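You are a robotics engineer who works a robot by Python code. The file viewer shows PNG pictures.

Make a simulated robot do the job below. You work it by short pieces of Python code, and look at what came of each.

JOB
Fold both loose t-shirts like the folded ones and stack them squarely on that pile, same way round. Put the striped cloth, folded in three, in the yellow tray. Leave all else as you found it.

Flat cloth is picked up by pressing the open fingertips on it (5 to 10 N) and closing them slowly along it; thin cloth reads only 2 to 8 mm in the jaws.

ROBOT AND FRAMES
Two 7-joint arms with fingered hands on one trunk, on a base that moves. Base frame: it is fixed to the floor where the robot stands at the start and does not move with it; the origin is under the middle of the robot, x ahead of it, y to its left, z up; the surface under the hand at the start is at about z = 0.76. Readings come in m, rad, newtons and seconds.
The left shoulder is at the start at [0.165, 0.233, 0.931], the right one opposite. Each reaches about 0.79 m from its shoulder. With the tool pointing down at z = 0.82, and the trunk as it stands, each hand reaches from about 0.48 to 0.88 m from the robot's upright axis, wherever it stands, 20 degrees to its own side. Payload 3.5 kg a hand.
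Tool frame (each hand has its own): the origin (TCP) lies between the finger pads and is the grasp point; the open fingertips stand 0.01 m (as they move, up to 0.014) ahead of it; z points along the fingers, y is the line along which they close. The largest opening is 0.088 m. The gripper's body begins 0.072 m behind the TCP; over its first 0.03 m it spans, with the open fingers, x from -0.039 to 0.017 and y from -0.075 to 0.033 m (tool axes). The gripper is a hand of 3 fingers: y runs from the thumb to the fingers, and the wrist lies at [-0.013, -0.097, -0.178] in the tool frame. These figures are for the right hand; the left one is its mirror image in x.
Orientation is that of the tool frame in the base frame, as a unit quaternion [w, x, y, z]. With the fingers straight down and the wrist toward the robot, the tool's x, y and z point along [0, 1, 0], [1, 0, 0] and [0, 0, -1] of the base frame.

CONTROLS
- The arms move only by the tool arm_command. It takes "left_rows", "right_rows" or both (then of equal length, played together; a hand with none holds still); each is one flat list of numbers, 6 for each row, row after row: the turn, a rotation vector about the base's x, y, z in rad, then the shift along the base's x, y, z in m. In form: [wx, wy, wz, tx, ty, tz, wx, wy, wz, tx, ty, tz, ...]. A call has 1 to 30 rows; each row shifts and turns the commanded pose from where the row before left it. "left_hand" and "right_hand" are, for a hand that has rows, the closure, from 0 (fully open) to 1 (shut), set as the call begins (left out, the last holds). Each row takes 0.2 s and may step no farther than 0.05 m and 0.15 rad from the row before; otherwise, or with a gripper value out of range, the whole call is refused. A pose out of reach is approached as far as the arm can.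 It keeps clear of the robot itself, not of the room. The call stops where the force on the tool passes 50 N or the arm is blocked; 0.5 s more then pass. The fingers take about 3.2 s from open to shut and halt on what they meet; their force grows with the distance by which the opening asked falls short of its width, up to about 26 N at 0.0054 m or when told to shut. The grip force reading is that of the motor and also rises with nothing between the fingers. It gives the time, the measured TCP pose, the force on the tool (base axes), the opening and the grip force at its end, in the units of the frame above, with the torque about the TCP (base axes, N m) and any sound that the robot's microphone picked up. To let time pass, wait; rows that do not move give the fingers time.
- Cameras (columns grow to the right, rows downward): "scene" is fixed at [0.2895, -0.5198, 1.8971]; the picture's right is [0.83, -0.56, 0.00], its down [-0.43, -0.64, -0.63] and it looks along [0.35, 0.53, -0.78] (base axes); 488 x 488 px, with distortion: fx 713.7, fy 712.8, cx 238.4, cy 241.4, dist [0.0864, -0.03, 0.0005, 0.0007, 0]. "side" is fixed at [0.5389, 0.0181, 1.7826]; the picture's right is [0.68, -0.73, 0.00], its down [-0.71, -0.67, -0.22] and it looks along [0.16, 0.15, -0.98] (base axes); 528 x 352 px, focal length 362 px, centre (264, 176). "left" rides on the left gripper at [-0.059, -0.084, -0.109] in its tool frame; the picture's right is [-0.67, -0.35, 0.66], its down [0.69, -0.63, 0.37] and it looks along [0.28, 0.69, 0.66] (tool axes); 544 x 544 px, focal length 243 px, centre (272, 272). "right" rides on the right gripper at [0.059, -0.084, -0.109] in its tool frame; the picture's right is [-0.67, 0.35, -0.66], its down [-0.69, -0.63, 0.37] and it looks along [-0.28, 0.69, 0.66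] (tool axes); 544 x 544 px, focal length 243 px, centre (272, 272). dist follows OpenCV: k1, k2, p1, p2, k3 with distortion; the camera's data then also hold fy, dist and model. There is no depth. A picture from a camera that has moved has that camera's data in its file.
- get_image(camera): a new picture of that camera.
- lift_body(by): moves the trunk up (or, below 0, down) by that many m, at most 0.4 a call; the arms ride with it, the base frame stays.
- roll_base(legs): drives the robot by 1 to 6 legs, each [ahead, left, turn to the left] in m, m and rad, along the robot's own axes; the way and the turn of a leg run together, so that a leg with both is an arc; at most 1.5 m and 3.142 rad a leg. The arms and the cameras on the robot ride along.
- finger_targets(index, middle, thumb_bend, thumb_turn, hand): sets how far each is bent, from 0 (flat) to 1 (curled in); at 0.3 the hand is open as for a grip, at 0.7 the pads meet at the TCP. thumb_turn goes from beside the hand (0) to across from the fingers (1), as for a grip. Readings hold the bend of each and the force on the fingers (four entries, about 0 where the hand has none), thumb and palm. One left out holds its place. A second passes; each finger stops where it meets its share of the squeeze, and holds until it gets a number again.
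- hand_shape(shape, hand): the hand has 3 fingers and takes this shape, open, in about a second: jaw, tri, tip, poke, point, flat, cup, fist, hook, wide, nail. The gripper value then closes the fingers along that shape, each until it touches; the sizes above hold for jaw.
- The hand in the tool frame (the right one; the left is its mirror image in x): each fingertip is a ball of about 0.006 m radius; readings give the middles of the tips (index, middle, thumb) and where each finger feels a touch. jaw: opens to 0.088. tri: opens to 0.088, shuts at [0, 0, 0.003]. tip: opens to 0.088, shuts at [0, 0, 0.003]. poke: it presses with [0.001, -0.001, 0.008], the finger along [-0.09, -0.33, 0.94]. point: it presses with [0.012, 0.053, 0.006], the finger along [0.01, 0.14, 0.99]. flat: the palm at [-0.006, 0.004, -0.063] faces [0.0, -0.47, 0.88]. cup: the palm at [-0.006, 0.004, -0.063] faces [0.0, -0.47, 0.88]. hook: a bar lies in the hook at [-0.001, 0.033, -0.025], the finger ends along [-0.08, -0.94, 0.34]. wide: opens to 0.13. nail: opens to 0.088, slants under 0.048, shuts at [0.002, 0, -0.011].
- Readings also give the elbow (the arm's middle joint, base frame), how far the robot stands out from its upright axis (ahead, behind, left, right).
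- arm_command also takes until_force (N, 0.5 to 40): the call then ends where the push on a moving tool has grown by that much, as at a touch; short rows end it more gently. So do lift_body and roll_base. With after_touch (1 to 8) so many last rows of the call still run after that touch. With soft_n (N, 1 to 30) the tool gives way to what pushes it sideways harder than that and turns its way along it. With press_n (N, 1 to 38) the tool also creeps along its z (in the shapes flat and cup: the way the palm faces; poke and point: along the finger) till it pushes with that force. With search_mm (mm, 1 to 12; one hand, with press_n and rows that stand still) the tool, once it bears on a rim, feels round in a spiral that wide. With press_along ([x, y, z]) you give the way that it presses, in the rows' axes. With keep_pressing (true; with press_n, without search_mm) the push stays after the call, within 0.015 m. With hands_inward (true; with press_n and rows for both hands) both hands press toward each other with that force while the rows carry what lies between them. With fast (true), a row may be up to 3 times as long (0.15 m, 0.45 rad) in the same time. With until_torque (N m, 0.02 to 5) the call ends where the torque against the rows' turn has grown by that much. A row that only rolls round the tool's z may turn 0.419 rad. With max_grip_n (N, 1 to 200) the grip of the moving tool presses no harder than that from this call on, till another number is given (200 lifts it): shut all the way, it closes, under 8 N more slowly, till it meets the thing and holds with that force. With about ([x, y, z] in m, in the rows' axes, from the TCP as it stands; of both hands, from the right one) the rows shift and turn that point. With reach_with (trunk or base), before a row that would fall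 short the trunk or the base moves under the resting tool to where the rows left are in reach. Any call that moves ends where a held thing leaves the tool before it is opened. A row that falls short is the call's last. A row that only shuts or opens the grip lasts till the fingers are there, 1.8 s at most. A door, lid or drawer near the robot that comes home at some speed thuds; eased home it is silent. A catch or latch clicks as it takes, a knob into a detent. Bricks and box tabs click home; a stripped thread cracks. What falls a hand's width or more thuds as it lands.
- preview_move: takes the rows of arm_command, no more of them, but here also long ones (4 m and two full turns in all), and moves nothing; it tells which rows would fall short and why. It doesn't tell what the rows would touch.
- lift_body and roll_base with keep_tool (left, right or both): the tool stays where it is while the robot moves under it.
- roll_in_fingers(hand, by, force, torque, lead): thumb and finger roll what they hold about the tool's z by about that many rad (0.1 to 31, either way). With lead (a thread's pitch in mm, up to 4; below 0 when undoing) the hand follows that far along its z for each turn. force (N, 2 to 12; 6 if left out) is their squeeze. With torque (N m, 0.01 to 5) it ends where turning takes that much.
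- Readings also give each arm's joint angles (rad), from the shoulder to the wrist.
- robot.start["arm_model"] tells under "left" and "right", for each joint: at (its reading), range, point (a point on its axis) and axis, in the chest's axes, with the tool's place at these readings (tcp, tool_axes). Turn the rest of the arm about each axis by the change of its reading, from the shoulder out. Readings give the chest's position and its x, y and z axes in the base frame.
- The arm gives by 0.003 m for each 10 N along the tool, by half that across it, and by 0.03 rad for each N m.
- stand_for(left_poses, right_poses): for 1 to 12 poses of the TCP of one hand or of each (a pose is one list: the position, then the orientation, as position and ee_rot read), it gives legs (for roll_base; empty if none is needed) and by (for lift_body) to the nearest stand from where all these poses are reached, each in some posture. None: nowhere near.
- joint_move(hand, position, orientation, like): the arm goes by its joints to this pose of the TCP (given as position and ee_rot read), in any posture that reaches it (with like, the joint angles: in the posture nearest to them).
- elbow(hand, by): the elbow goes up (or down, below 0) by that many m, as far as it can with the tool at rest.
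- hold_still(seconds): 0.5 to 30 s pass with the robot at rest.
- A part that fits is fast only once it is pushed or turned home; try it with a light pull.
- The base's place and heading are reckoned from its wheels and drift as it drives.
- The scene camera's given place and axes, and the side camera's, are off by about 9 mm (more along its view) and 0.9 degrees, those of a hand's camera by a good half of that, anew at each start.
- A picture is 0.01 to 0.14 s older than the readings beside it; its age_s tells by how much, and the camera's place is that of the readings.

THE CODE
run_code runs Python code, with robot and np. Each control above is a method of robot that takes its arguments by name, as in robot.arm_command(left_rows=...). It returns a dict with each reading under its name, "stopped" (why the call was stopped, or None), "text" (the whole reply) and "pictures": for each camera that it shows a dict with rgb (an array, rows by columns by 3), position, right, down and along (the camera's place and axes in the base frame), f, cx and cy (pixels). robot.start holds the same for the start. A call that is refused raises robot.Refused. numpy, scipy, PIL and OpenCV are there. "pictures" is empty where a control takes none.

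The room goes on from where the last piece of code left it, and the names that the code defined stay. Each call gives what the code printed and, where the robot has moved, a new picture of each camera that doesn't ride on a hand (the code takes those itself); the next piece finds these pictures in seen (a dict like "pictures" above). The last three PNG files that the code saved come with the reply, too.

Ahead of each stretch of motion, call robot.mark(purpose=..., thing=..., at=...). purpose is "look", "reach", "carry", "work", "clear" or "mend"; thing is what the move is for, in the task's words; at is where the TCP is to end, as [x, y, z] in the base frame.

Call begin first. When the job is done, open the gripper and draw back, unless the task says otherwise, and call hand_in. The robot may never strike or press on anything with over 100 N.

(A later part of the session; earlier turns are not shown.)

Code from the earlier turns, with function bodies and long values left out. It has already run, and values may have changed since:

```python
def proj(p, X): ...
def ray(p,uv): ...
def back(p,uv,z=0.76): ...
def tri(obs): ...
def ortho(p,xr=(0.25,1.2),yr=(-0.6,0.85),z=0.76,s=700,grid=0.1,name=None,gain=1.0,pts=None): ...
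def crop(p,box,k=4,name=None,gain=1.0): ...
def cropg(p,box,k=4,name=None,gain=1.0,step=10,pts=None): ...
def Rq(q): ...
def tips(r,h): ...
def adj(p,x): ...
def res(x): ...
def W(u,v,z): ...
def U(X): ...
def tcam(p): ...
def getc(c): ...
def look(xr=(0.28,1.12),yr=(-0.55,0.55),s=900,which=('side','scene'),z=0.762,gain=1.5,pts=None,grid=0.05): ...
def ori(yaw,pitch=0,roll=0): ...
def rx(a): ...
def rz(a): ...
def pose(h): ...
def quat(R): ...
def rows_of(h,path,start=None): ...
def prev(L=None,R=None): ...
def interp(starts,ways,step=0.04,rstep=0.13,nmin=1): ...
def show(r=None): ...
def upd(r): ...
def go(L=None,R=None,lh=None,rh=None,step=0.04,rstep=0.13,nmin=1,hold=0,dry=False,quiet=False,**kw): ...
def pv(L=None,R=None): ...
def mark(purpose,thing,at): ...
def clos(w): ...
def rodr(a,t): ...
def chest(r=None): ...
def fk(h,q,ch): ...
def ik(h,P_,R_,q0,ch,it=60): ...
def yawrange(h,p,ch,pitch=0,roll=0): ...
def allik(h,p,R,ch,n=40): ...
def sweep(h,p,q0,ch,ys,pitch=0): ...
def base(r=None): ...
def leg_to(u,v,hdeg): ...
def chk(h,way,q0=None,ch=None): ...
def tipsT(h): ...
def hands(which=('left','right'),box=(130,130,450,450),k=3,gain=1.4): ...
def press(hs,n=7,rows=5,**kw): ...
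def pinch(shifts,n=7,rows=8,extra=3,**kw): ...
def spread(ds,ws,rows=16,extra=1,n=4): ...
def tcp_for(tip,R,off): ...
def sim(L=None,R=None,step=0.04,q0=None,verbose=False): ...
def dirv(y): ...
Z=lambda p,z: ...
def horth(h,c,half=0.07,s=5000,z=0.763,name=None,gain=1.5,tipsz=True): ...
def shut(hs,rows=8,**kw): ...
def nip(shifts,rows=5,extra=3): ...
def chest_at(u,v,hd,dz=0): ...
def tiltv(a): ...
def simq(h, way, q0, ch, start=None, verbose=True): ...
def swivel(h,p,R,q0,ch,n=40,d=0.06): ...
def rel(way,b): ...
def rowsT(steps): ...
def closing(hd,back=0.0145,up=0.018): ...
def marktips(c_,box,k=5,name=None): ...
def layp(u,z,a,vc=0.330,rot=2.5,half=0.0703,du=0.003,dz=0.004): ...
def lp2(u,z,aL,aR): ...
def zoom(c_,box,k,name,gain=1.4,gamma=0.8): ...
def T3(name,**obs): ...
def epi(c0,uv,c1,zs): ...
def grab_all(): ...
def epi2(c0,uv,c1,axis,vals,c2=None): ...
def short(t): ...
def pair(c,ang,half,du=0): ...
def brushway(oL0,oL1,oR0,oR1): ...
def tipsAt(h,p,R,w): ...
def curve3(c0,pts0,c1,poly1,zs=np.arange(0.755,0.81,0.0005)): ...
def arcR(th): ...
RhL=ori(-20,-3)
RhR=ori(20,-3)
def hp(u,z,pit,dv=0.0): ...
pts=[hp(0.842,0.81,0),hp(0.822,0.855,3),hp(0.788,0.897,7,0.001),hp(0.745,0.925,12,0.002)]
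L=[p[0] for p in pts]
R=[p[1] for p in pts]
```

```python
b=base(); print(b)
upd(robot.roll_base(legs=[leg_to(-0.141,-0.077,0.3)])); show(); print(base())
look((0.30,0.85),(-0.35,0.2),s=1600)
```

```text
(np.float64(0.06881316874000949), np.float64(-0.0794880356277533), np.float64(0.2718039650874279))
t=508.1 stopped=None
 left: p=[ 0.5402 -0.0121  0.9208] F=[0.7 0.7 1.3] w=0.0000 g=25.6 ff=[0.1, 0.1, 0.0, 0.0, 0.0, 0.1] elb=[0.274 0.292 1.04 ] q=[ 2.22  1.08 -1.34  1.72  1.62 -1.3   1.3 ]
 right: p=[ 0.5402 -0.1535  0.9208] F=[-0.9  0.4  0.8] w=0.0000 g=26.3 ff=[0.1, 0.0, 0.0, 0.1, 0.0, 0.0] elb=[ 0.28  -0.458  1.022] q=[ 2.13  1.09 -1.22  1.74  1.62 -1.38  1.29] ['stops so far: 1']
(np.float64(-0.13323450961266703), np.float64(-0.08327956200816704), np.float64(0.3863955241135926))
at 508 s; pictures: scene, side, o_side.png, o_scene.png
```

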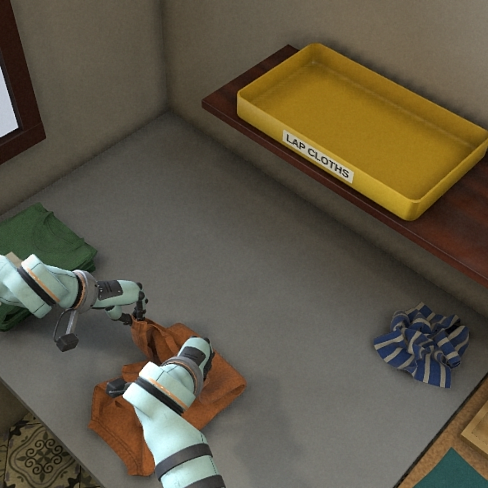

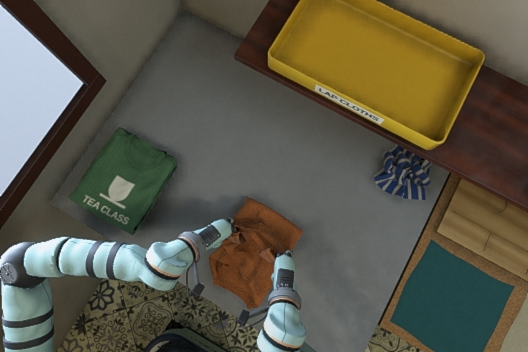

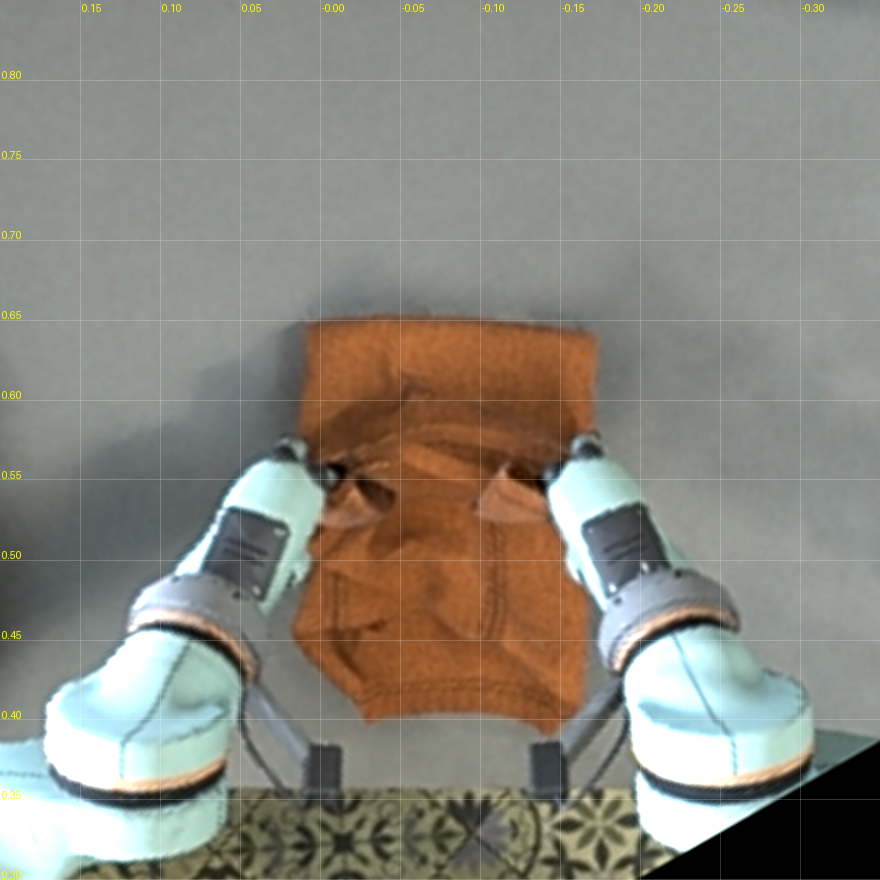

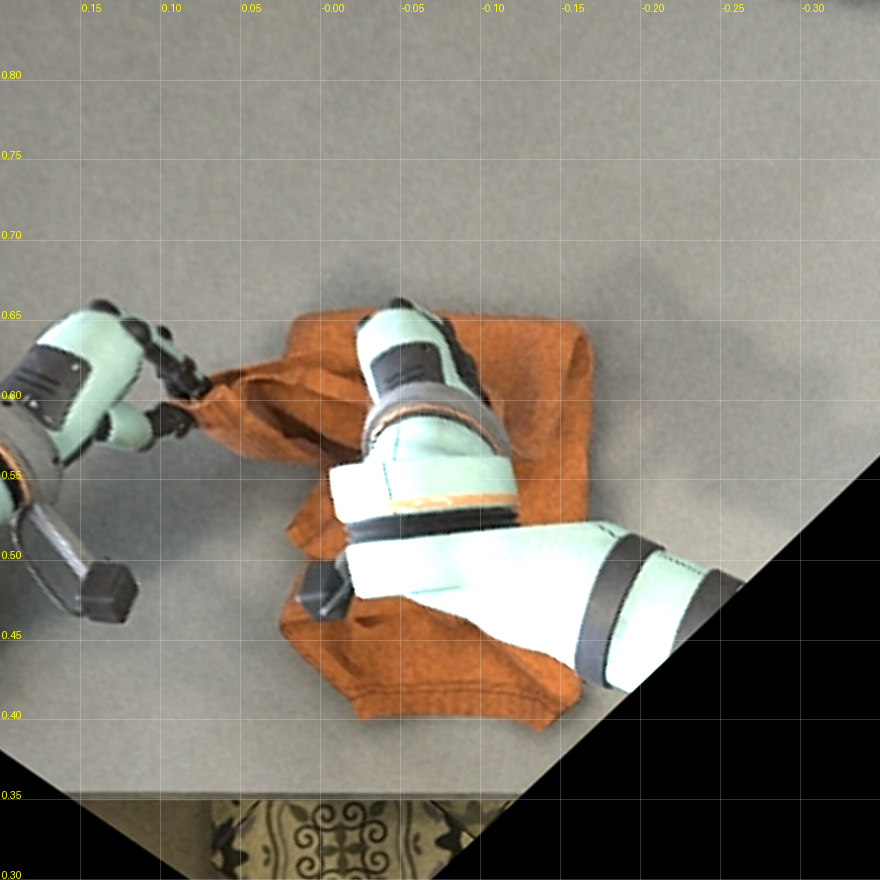

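```python
def hp(u,z,pit,dv=0.0): return ((u,-0.011+dv,z),ori(-20,pit)),((u+0.002,-0.152+dv,z),ori(20,pit))
pts=[hp(0.495,0.885,16),hp(0.463,0.84,20),hp(0.447,0.803,24)]
L=[p[0] for p in pts]; R=[p[1] for p in pts]
sim(L=L+[hp(0.43,0.795,24)[0]],R=R+[hp(0.43,0.795,24)[1]])
```

```text
left: maxerr 0.000 elbow zmin 0.970 v[0.31,0.34] end [0.26 0.34 0.97] wrist zmin 0.92 zmax 1.05 umax 0.39 vmax 0.06 qend [ 1.91  1.19 -1.43  2.37  0.89 -1.43  1.99] q4[1.87,2.37]
 right: maxerr 0.000 elbow zmin 0.950 v[-0.50,-0.47] end [ 0.27 -0.5   0.95] wrist zmin 0.92 zmax 1.05 umax 0.39 vmax -0.21 qend [ 1.8   1.2  -1.31  2.38  0.91 -1.47  1.94] q4[1.88,2.38]
7 rows: every row is in reach
at 509 s; pictures: scene, side
```

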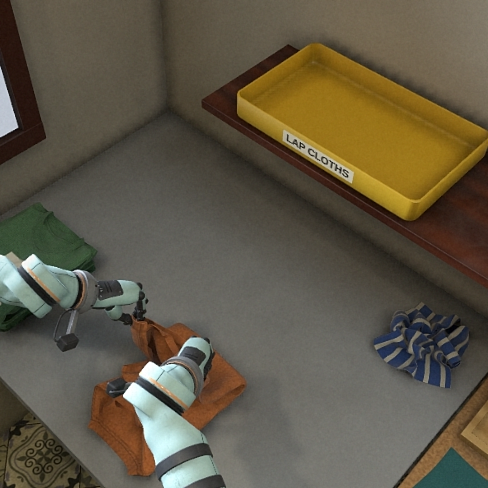

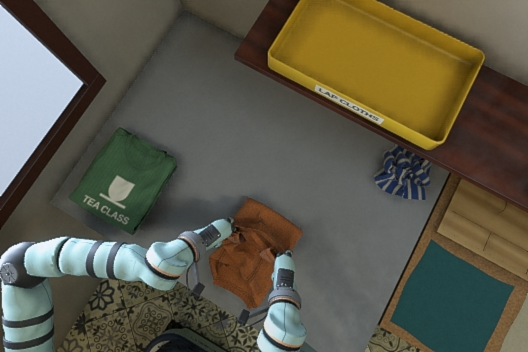

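```python
go(L=L,R=R,step=0.02)
look((0.30,0.75),(-0.30,0.15),s=2000,which=('side',))
hands(box=(60,60,540,540),k=2)
```

```text
t=511.9 stopped=None
 left: p=[ 0.4462 -0.011   0.8032] F=[0.3 0.7 0.8] w=0.0000 g=25.7 ff=[0.1, 0.0, 0.0, 0.0, 0.0, 0.0] elb=[0.261 0.338 0.975] q=[ 1.92  1.19 -1.41  2.33  0.91 -1.39  1.94]
 right: p=[ 0.4491 -0.1514  0.8028] F=[-0.2  0.5  1. ] w=0.0000 g=25.8 ff=[0.1, 0.0, 0.0, 0.0, 0.0, 0.1] elb=[ 0.264 -0.503  0.953] q=[ 1.81  1.19 -1.27  2.33  0.94 -1.44  1.87] ["left joints allow a turn about the tool's z of: [0.698, -0.698]", "right joints allow a turn about the tool's z of: [0.698, -0.698]", 'stops so far: 1']
at 512 s; pictures: scene, side, o_side.png, h_left.png, h_right.png
```

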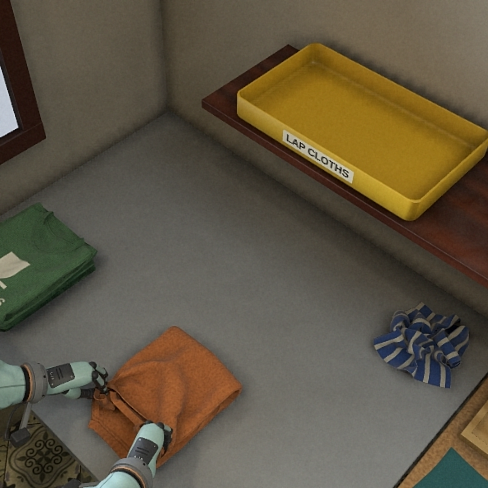

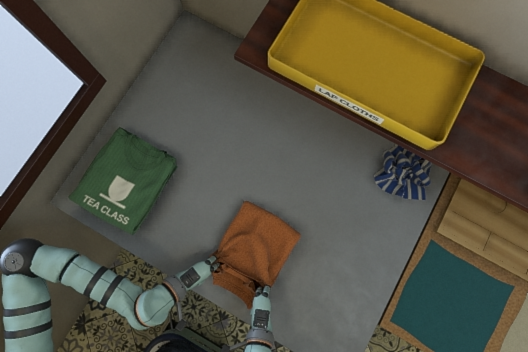

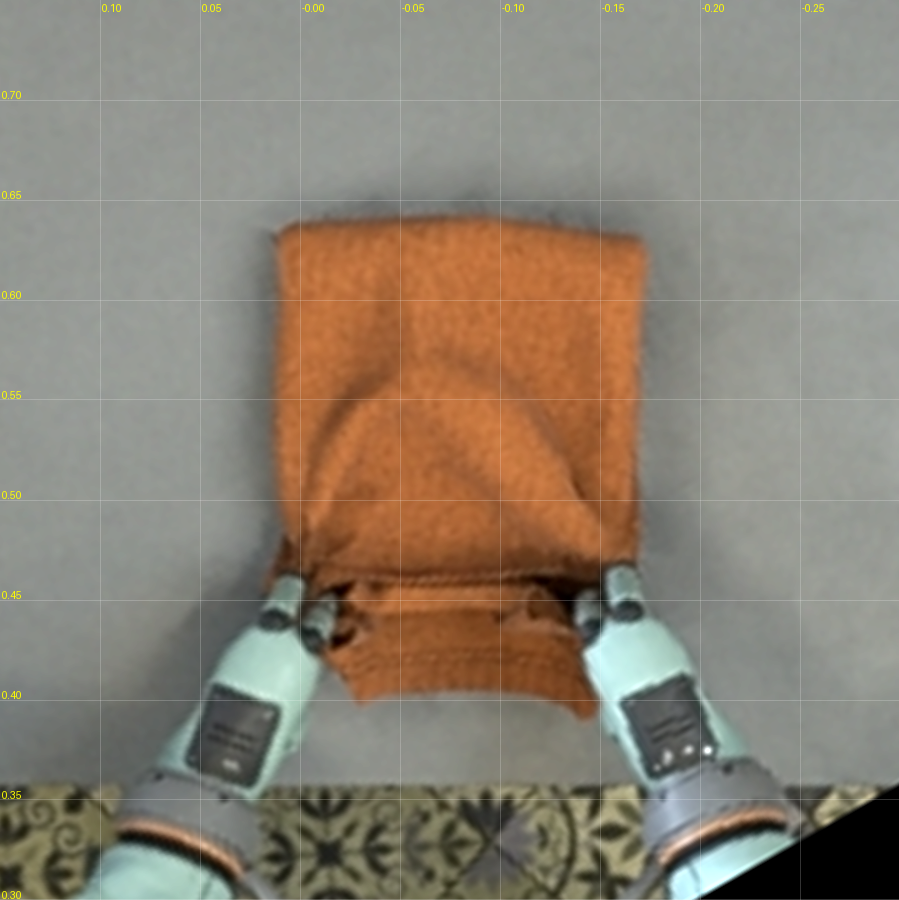

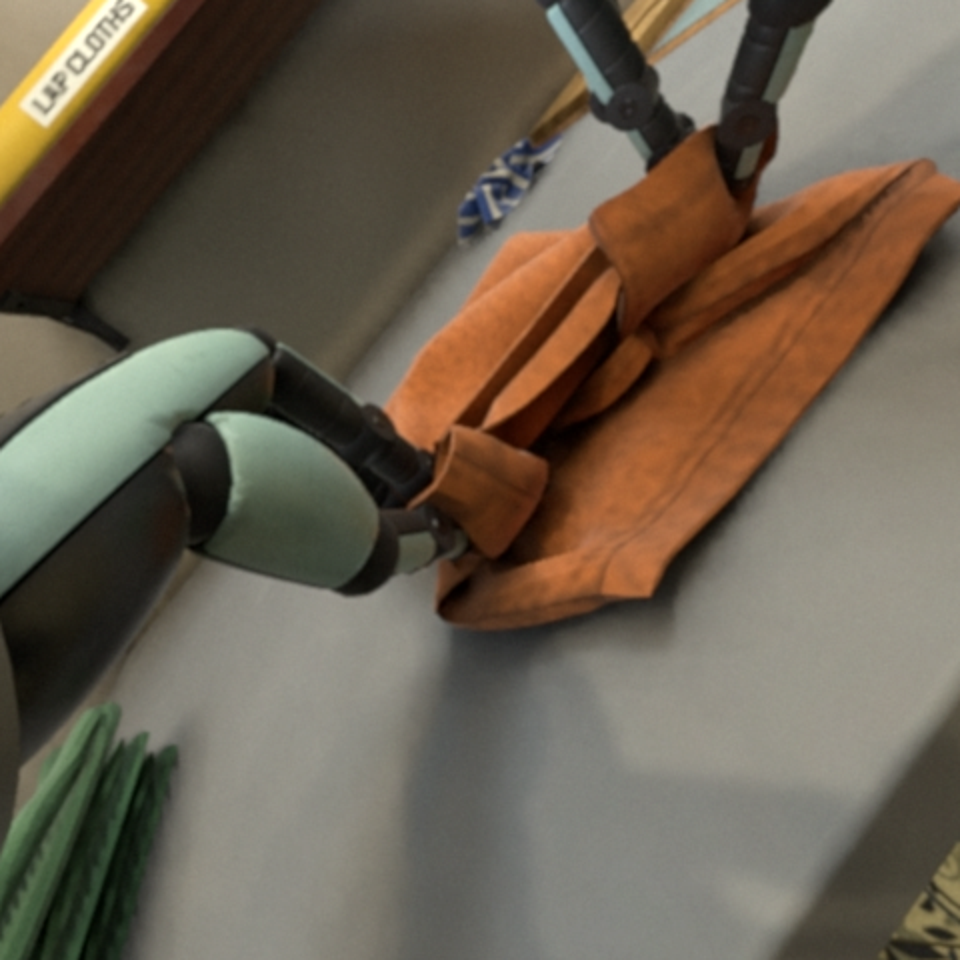

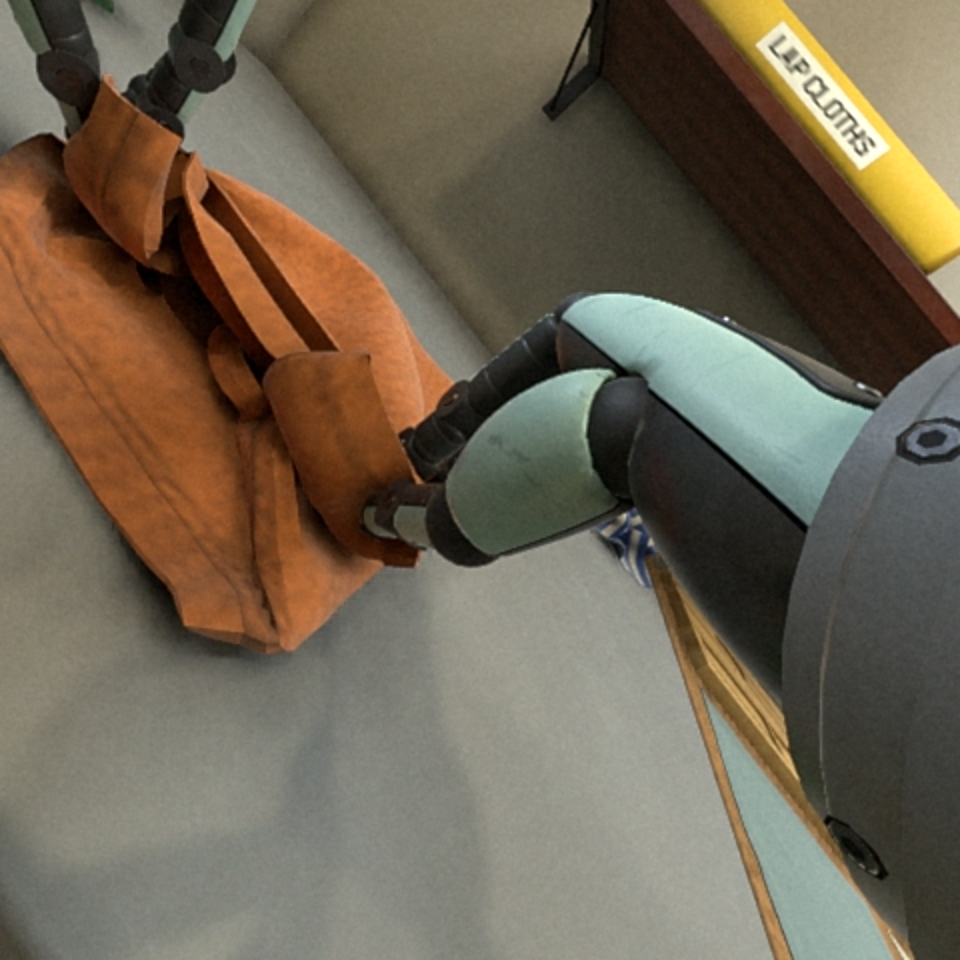

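```python
a=hp(0.439,0.797,25); 
go(L=[a[0]],R=[a[1]],step=0.01,quiet=True)
mark('clear','orange t-shirt, half fold',(0.418,-0.004,0.794))
Lr=[((0.418,-0.004,0.794),ori(-20,4))]; Rr=[((0.420,-0.159,0.794),ori(20,4))]
go(L=Lr,R=Rr,lh=clos(0.042),rh=clos(0.042),nmin=8)
hands(box=(60,60,540,540),k=2)
look((0.30,0.75),(-0.30,0.15),s=2000,which=('side',))
```

```text
t=515.2 stopped=None
 left: p=[ 0.4185 -0.0041  0.7955] F=[-0.3 -0.5 -0.3] w=0.0420 g=0.1 ff=[0.0, 0.0, 0.0, 0.0, 0.0, 0.0] elb=[0.263 0.325 1.009] q=[ 2.09  1.18 -1.45  2.24  1.42 -1.38  1.74]
 right: p=[ 0.4199 -0.1588  0.7943] F=[-0.6 -0.7  0.2] w=0.0418 g=0.0 ff=[0.1, 0.0, 0.0, 0.0, 0.0, 0.0] elb=[ 0.268 -0.492  0.986] q=[ 1.97  1.19 -1.31  2.24  1.45 -1.46  1.72] ["left joints allow a turn about the tool's z of: [2.269, -1.92]", "right joints allow a turn about the tool's z of: [1.92, -2.269]", 'stops so far: 1']
at 515 s; pictures: scene, side, h_left.png, h_right.png, o_side.png
```

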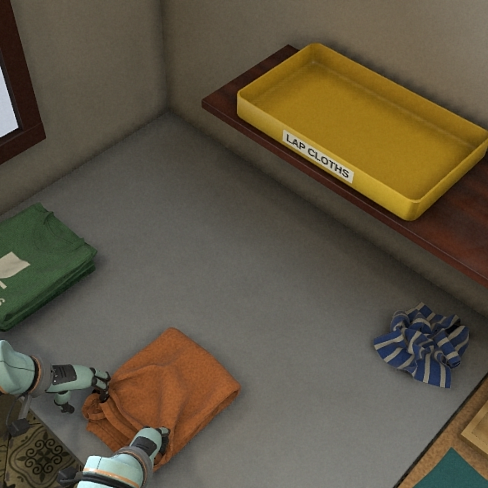

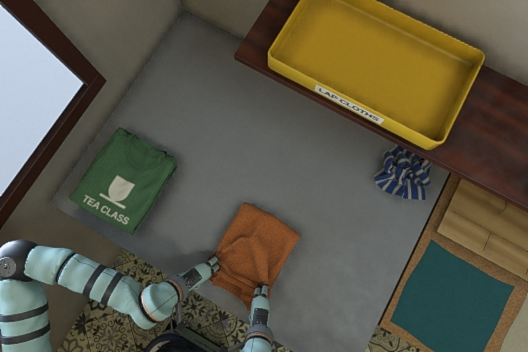

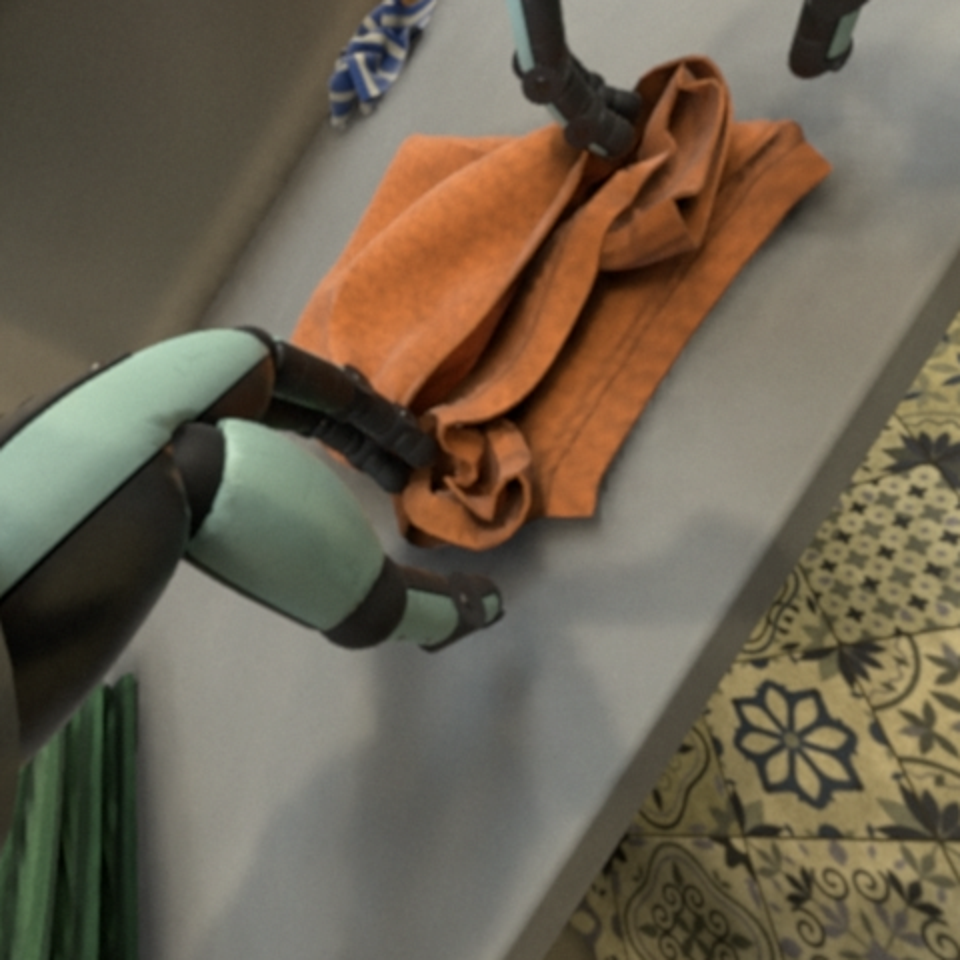

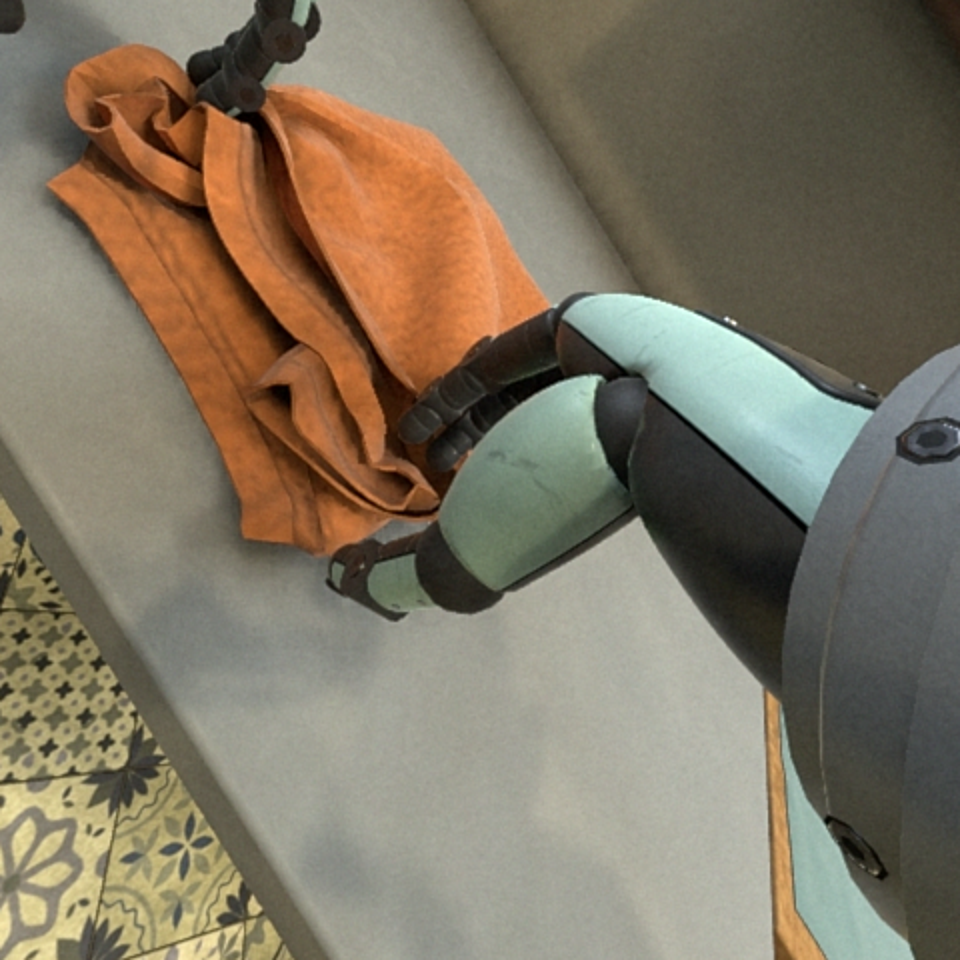

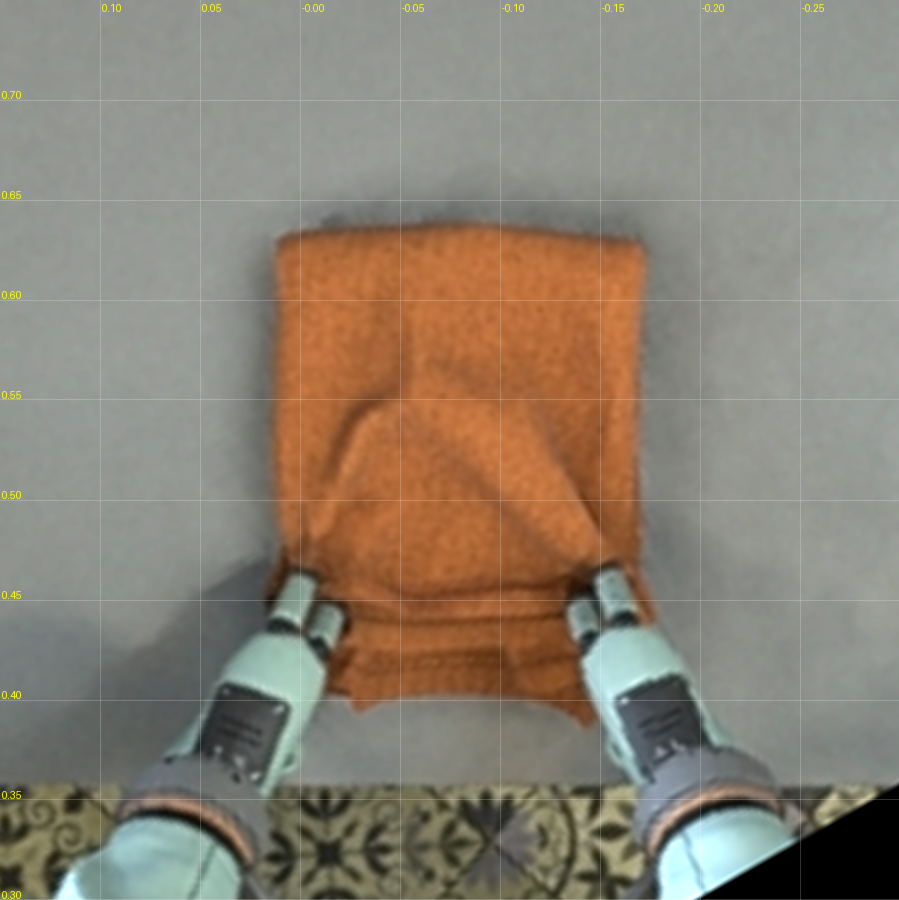

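```python
mark('work','orange t-shirt, smoothing the hem',(0.375,0.0,0.79))
Lr=[((0.400,-0.003,0.790),ori(-20,0)),((0.382,-0.001,0.788),ori(-20,-3)),((0.370,0.0,0.792),ori(-20,-4)),((0.375,0.0,0.83),ori(-20,-2))]
Rr=[((0.402,-0.159,0.789),ori(20,0)),((0.384,-0.160,0.787),ori(20,-3)),((0.372,-0.161,0.791),ori(20,-4)),((0.377,-0.161,0.83),ori(20,-2))]
sim(L=Lr,R=Rr)
go(L=Lr,R=Rr,step=0.01)
hands(box=(60,60,540,540),k=2)
look((0.30,0.75),(-0.30,0.15),s=2000,which=('side',))
```

```text
left: maxerr 0.000 elbow zmin 1.011 v[0.32,0.33] end [0.25 0.33 1.04] wrist zmin 0.97 zmax 1.01 umax 0.31 vmax 0.04 qend [ 2.22  1.22 -1.44  2.28  1.72 -1.46  1.73] q4[2.24,2.30]
 right: maxerr 0.000 elbow zmin 0.988 v[-0.49,-0.49] end [ 0.26 -0.49  1.02] wrist zmin 0.97 zmax 1.01 umax 0.32 vmax -0.20 qend [ 2.11  1.21 -1.31  2.28  1.74 -1.56  1.75] q4[2.24,2.30]
4 rows: every row is in reach
t=517.7 stopped=None
 left: p=[0.3748 0.0005 0.8289] F=[0.  0.  0.5] w=0.0420 g=0.1 ff=[0.1, 0.1, 0.0, 0.0, 0.1, 0.0] elb=[0.251 0.327 1.04 ] q=[ 2.22  1.22 -1.43  2.3   1.73 -1.48  1.74]
 right: p=[ 0.3772 -0.1606  0.8296] F=[-0.1 -0.7  0.2] w=0.0418 g=0.0 ff=[0.0, 0.2, 0.0, 0.0, 0.1, 0.0] elb=[ 0.261 -0.488  1.022] q=[ 2.12  1.21 -1.31  2.3   1.76 -1.59  1.78] ["left joints allow a turn about the tool's z of: [1.92, -1.571]", "right joints allow a turn about the tool's z of: [1.571, -1.92]", 'stops so far: 1']
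at 518 s; pictures: scene, side, h_left.png, h_right.png, o_side.png
```

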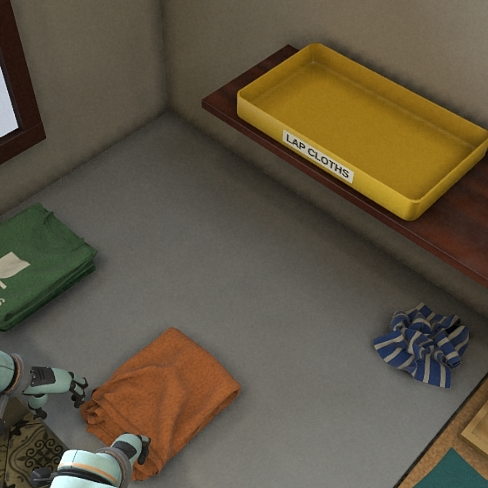

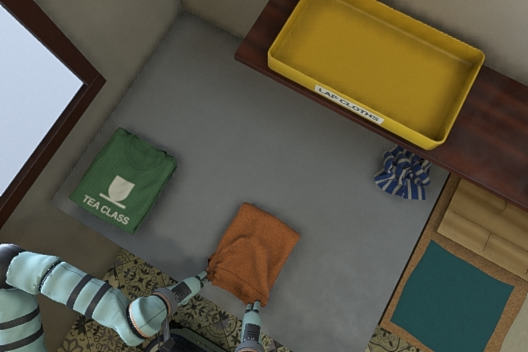

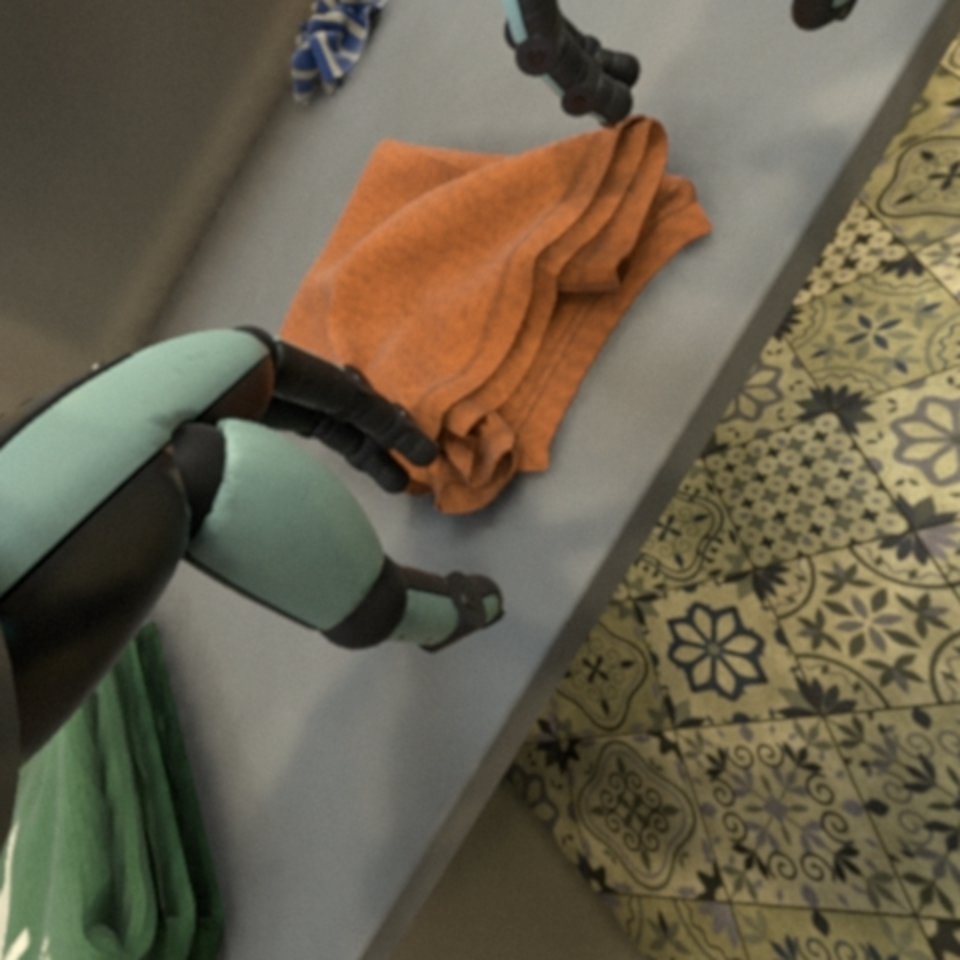

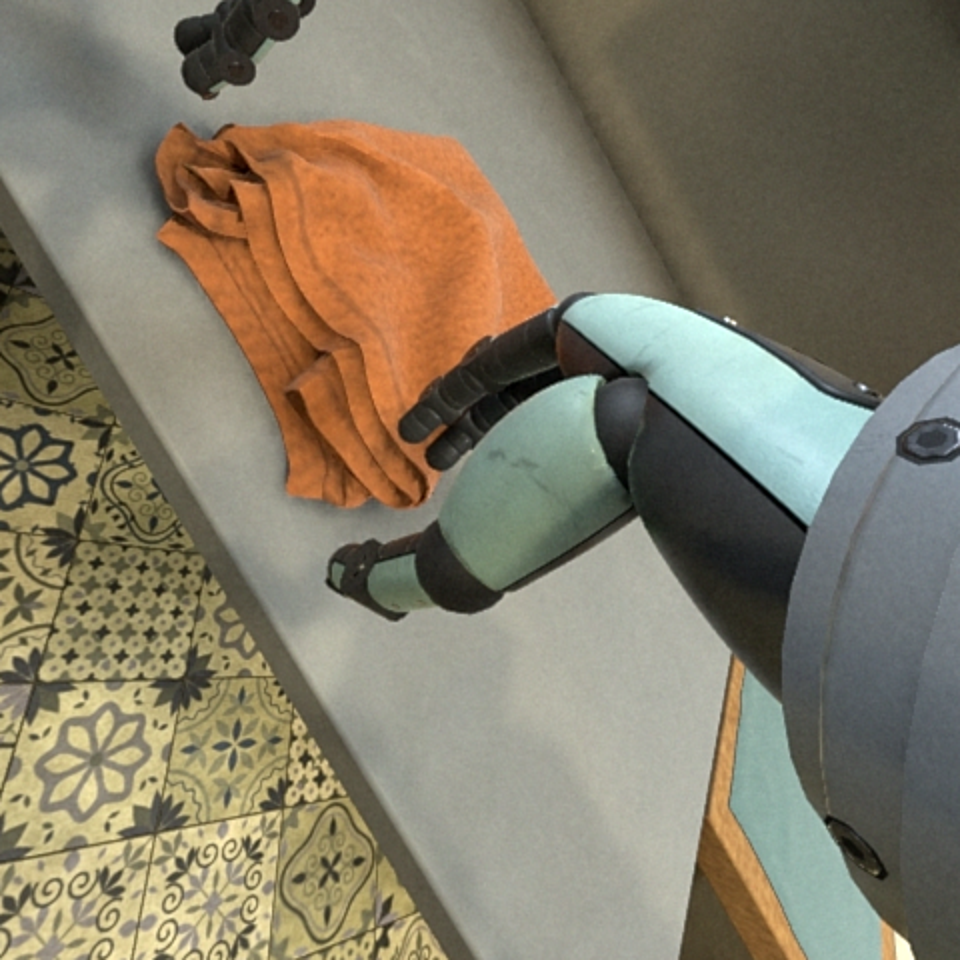

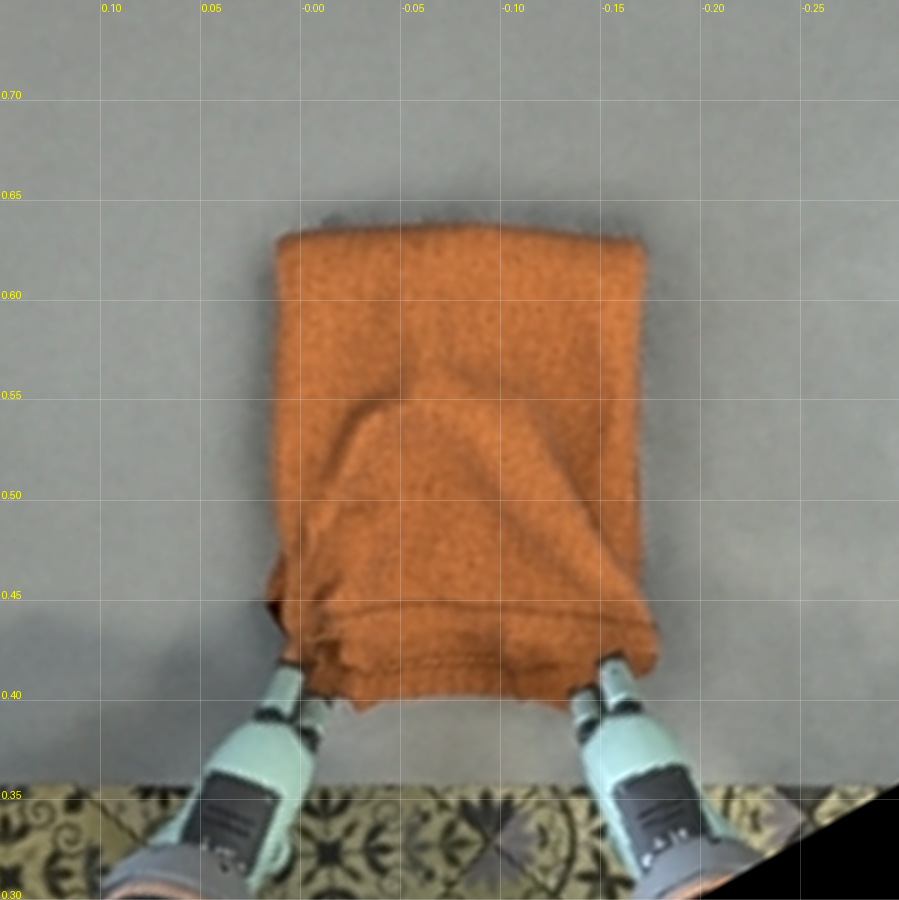

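```python
grab_all()
zoom('left',(230,180,370,330),7,'z_left.png',gain=1.4)
zoom('right',(125,100,265,240),7,'z_right.png',gain=1.2)
zoom('scene',(70,370,190,488),8,'z_scene.png',gain=1.3)
```

```text
at 518 s; pictures: z_left.png, z_right.png, z_scene.png
```

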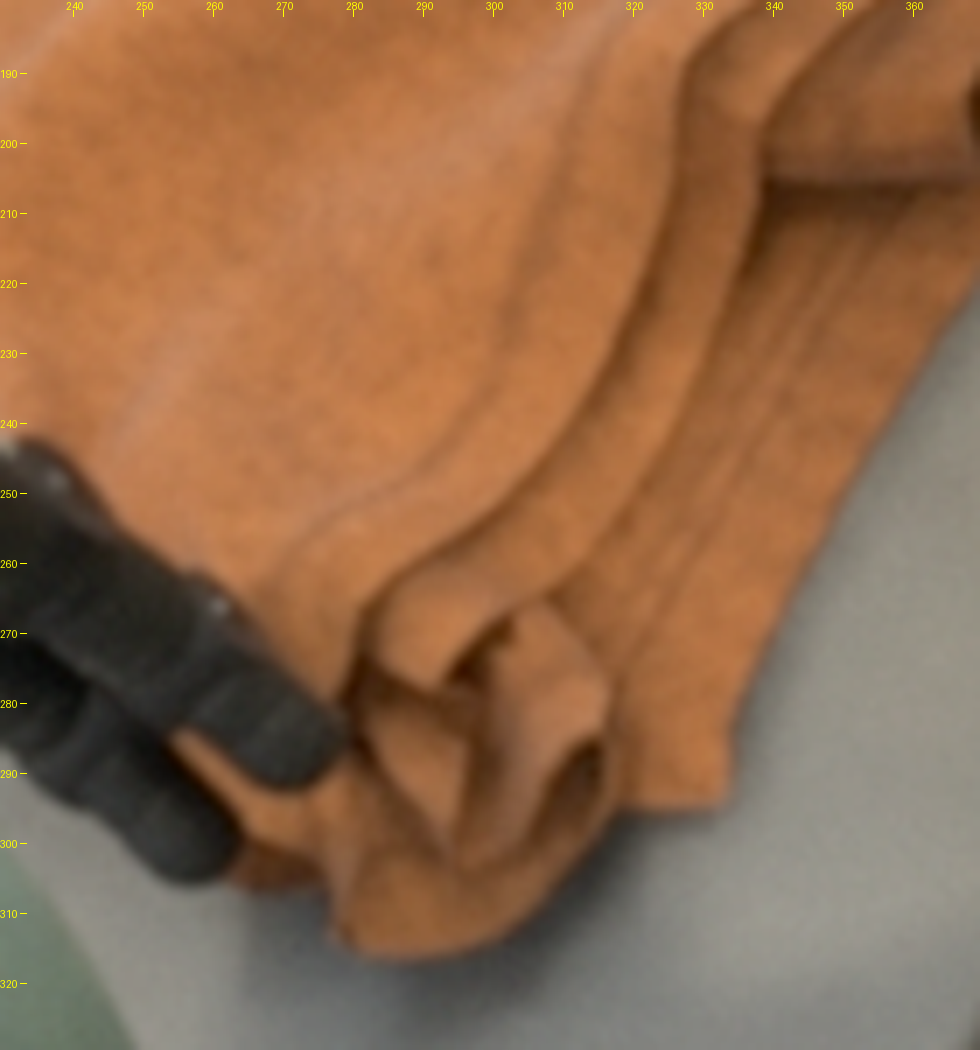

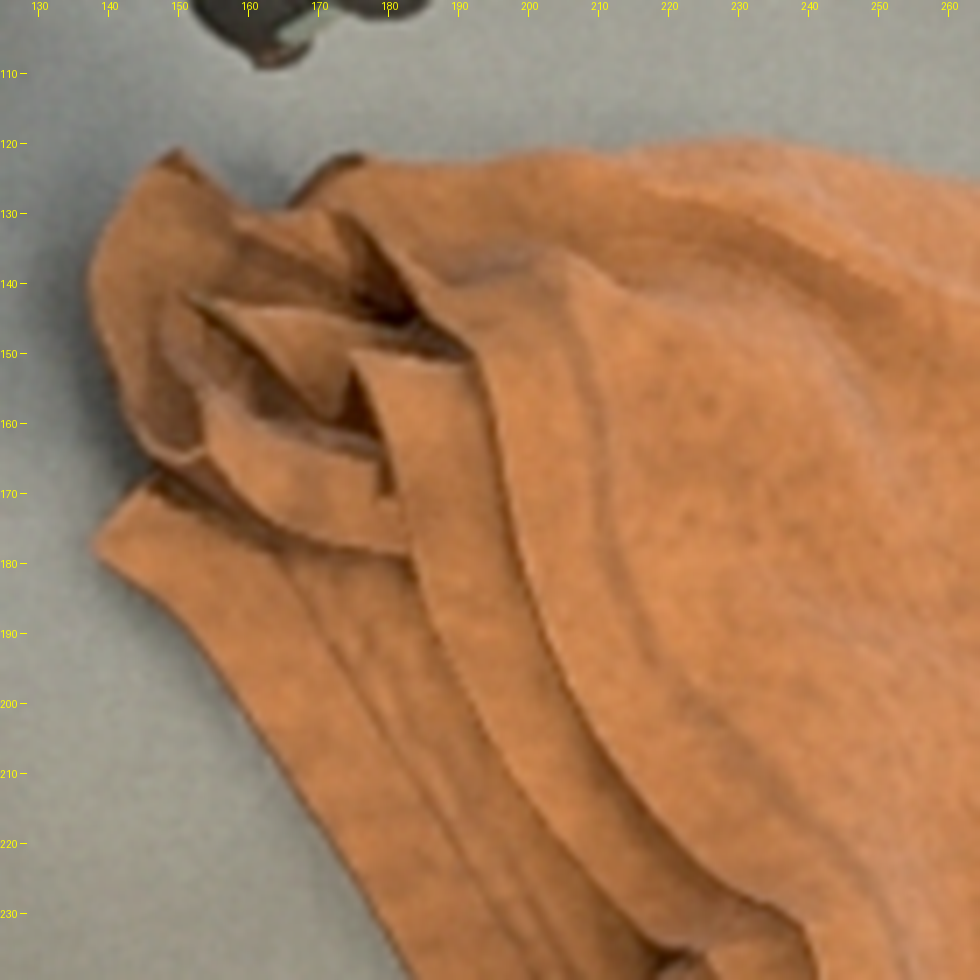

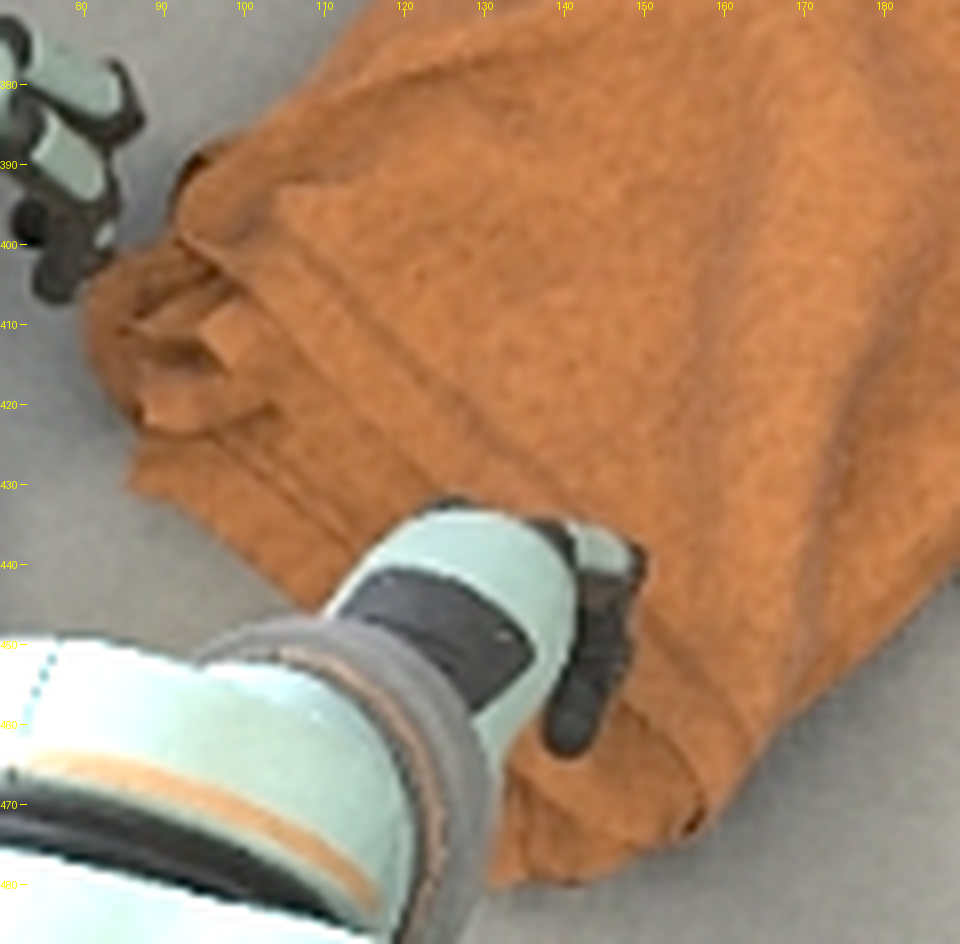

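```python
Rl=ori(-20,0); Rr_=ori(20,0)
L=[((0.45,-0.010,0.83),Rl),((0.495,-0.016,0.812),Rl),((0.497,-0.016,0.79),Rl)]
R=[((0.45,-0.150,0.83),Rr_),((0.495,-0.144,0.812),Rr_),((0.497,-0.144,0.79),Rr_)]
sim(L=L+[((0.497,-0.016,0.775),Rl),((0.407,-0.016,0.775),Rl)],R=R+[((0.497,-0.144,0.775),Rr_),((0.407,-0.144,0.775),Rr_)])
```

```text
left: maxerr 0.000 elbow zmin 0.982 v[0.29,0.32] end [0.28 0.31 1.  ] wrist zmin 0.95 zmax 1.01 umax 0.41 vmax 0.04 qend [ 2.06  1.11 -1.46  2.2   1.47 -1.41  1.75] q4[1.83,2.20]
 right: maxerr 0.000 elbow zmin 0.961 v[-0.48,-0.45] end [ 0.28 -0.47  0.98] wrist zmin 0.95 zmax 1.01 umax 0.41 vmax -0.19 qend [ 1.95  1.11 -1.34  2.21  1.49 -1.51  1.76] q4[1.84,2.21]
9 rows: every row is in reach
at 518 s; pictures: scene, side
```

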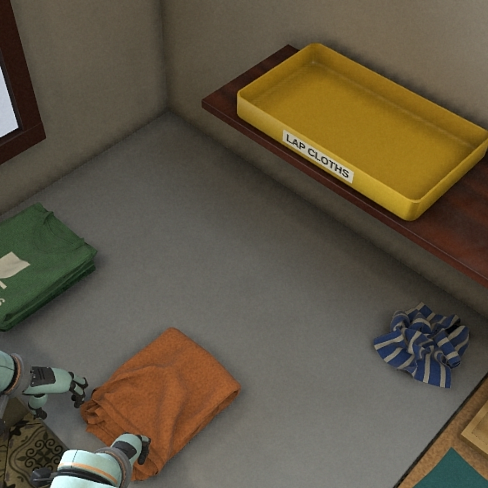

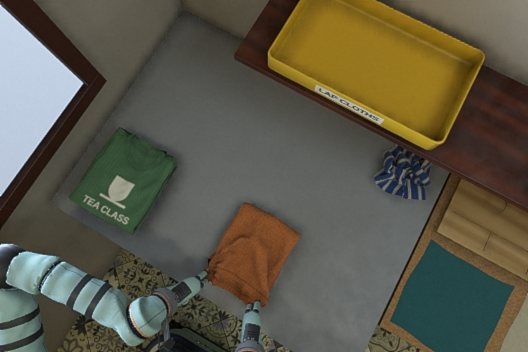

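```python
mark('carry','folded orange t-shirt, slid to the table edge',(0.41,-0.016,0.776))
L=[((0.46,-0.010,0.83),Rl),((0.515,-0.016,0.812),Rl),((0.520,-0.016,0.790),Rl),((0.505,-0.016,0.781),Rl)]
R=[((0.46,-0.150,0.83),Rr_),((0.515,-0.144,0.812),Rr_),((0.520,-0.144,0.790),Rr_),((0.505,-0.144,0.781),Rr_)]
go(L=L,R=R,step=0.025,quiet=True)
go(L=[((0.497,-0.016,0.776),Rl),((0.44,-0.016,0.776),Rl)],R=[((0.497,-0.144,0.776),Rr_),((0.44,-0.144,0.776),Rr_)],step=0.008,nmin=3,press_n=5,press_along=[0,0,-1])
look((0.27,0.72),(-0.30,0.15),s=2000,which=('side',))
hands(box=(60,60,540,540),k=2)
```

```text
t=522.7 stopped=None
 left: p=[ 0.4402 -0.0165  0.7816] F=[2.9 1.1 5.6] w=0.0422 g=0.1 ff=[0.0, 0.1, 0.0, 0.0, 0.0, 0.0] elb=[0.281 0.306 0.995] q=[ 2.05  1.09 -1.42  2.09  1.5  -1.4   1.65]
 right: p=[ 0.4409 -0.1441  0.7791] F=[0.9 1.  5.2] w=0.0418 g=0.0 ff=[0.0, 0.0, 0.1, 0.0, 0.1, 0.1] elb=[ 0.286 -0.469  0.972] q=[ 1.94  1.09 -1.3   2.1   1.5  -1.48  1.64] ["left joints allow a turn about the tool's z of: [2.094, -1.396]", "right joints allow a turn about the tool's z of: [1.396, -2.094]", 'stops so far: 1']
at 523 s; pictures: scene, side, o_side.png, h_left.png, h_right.png
```

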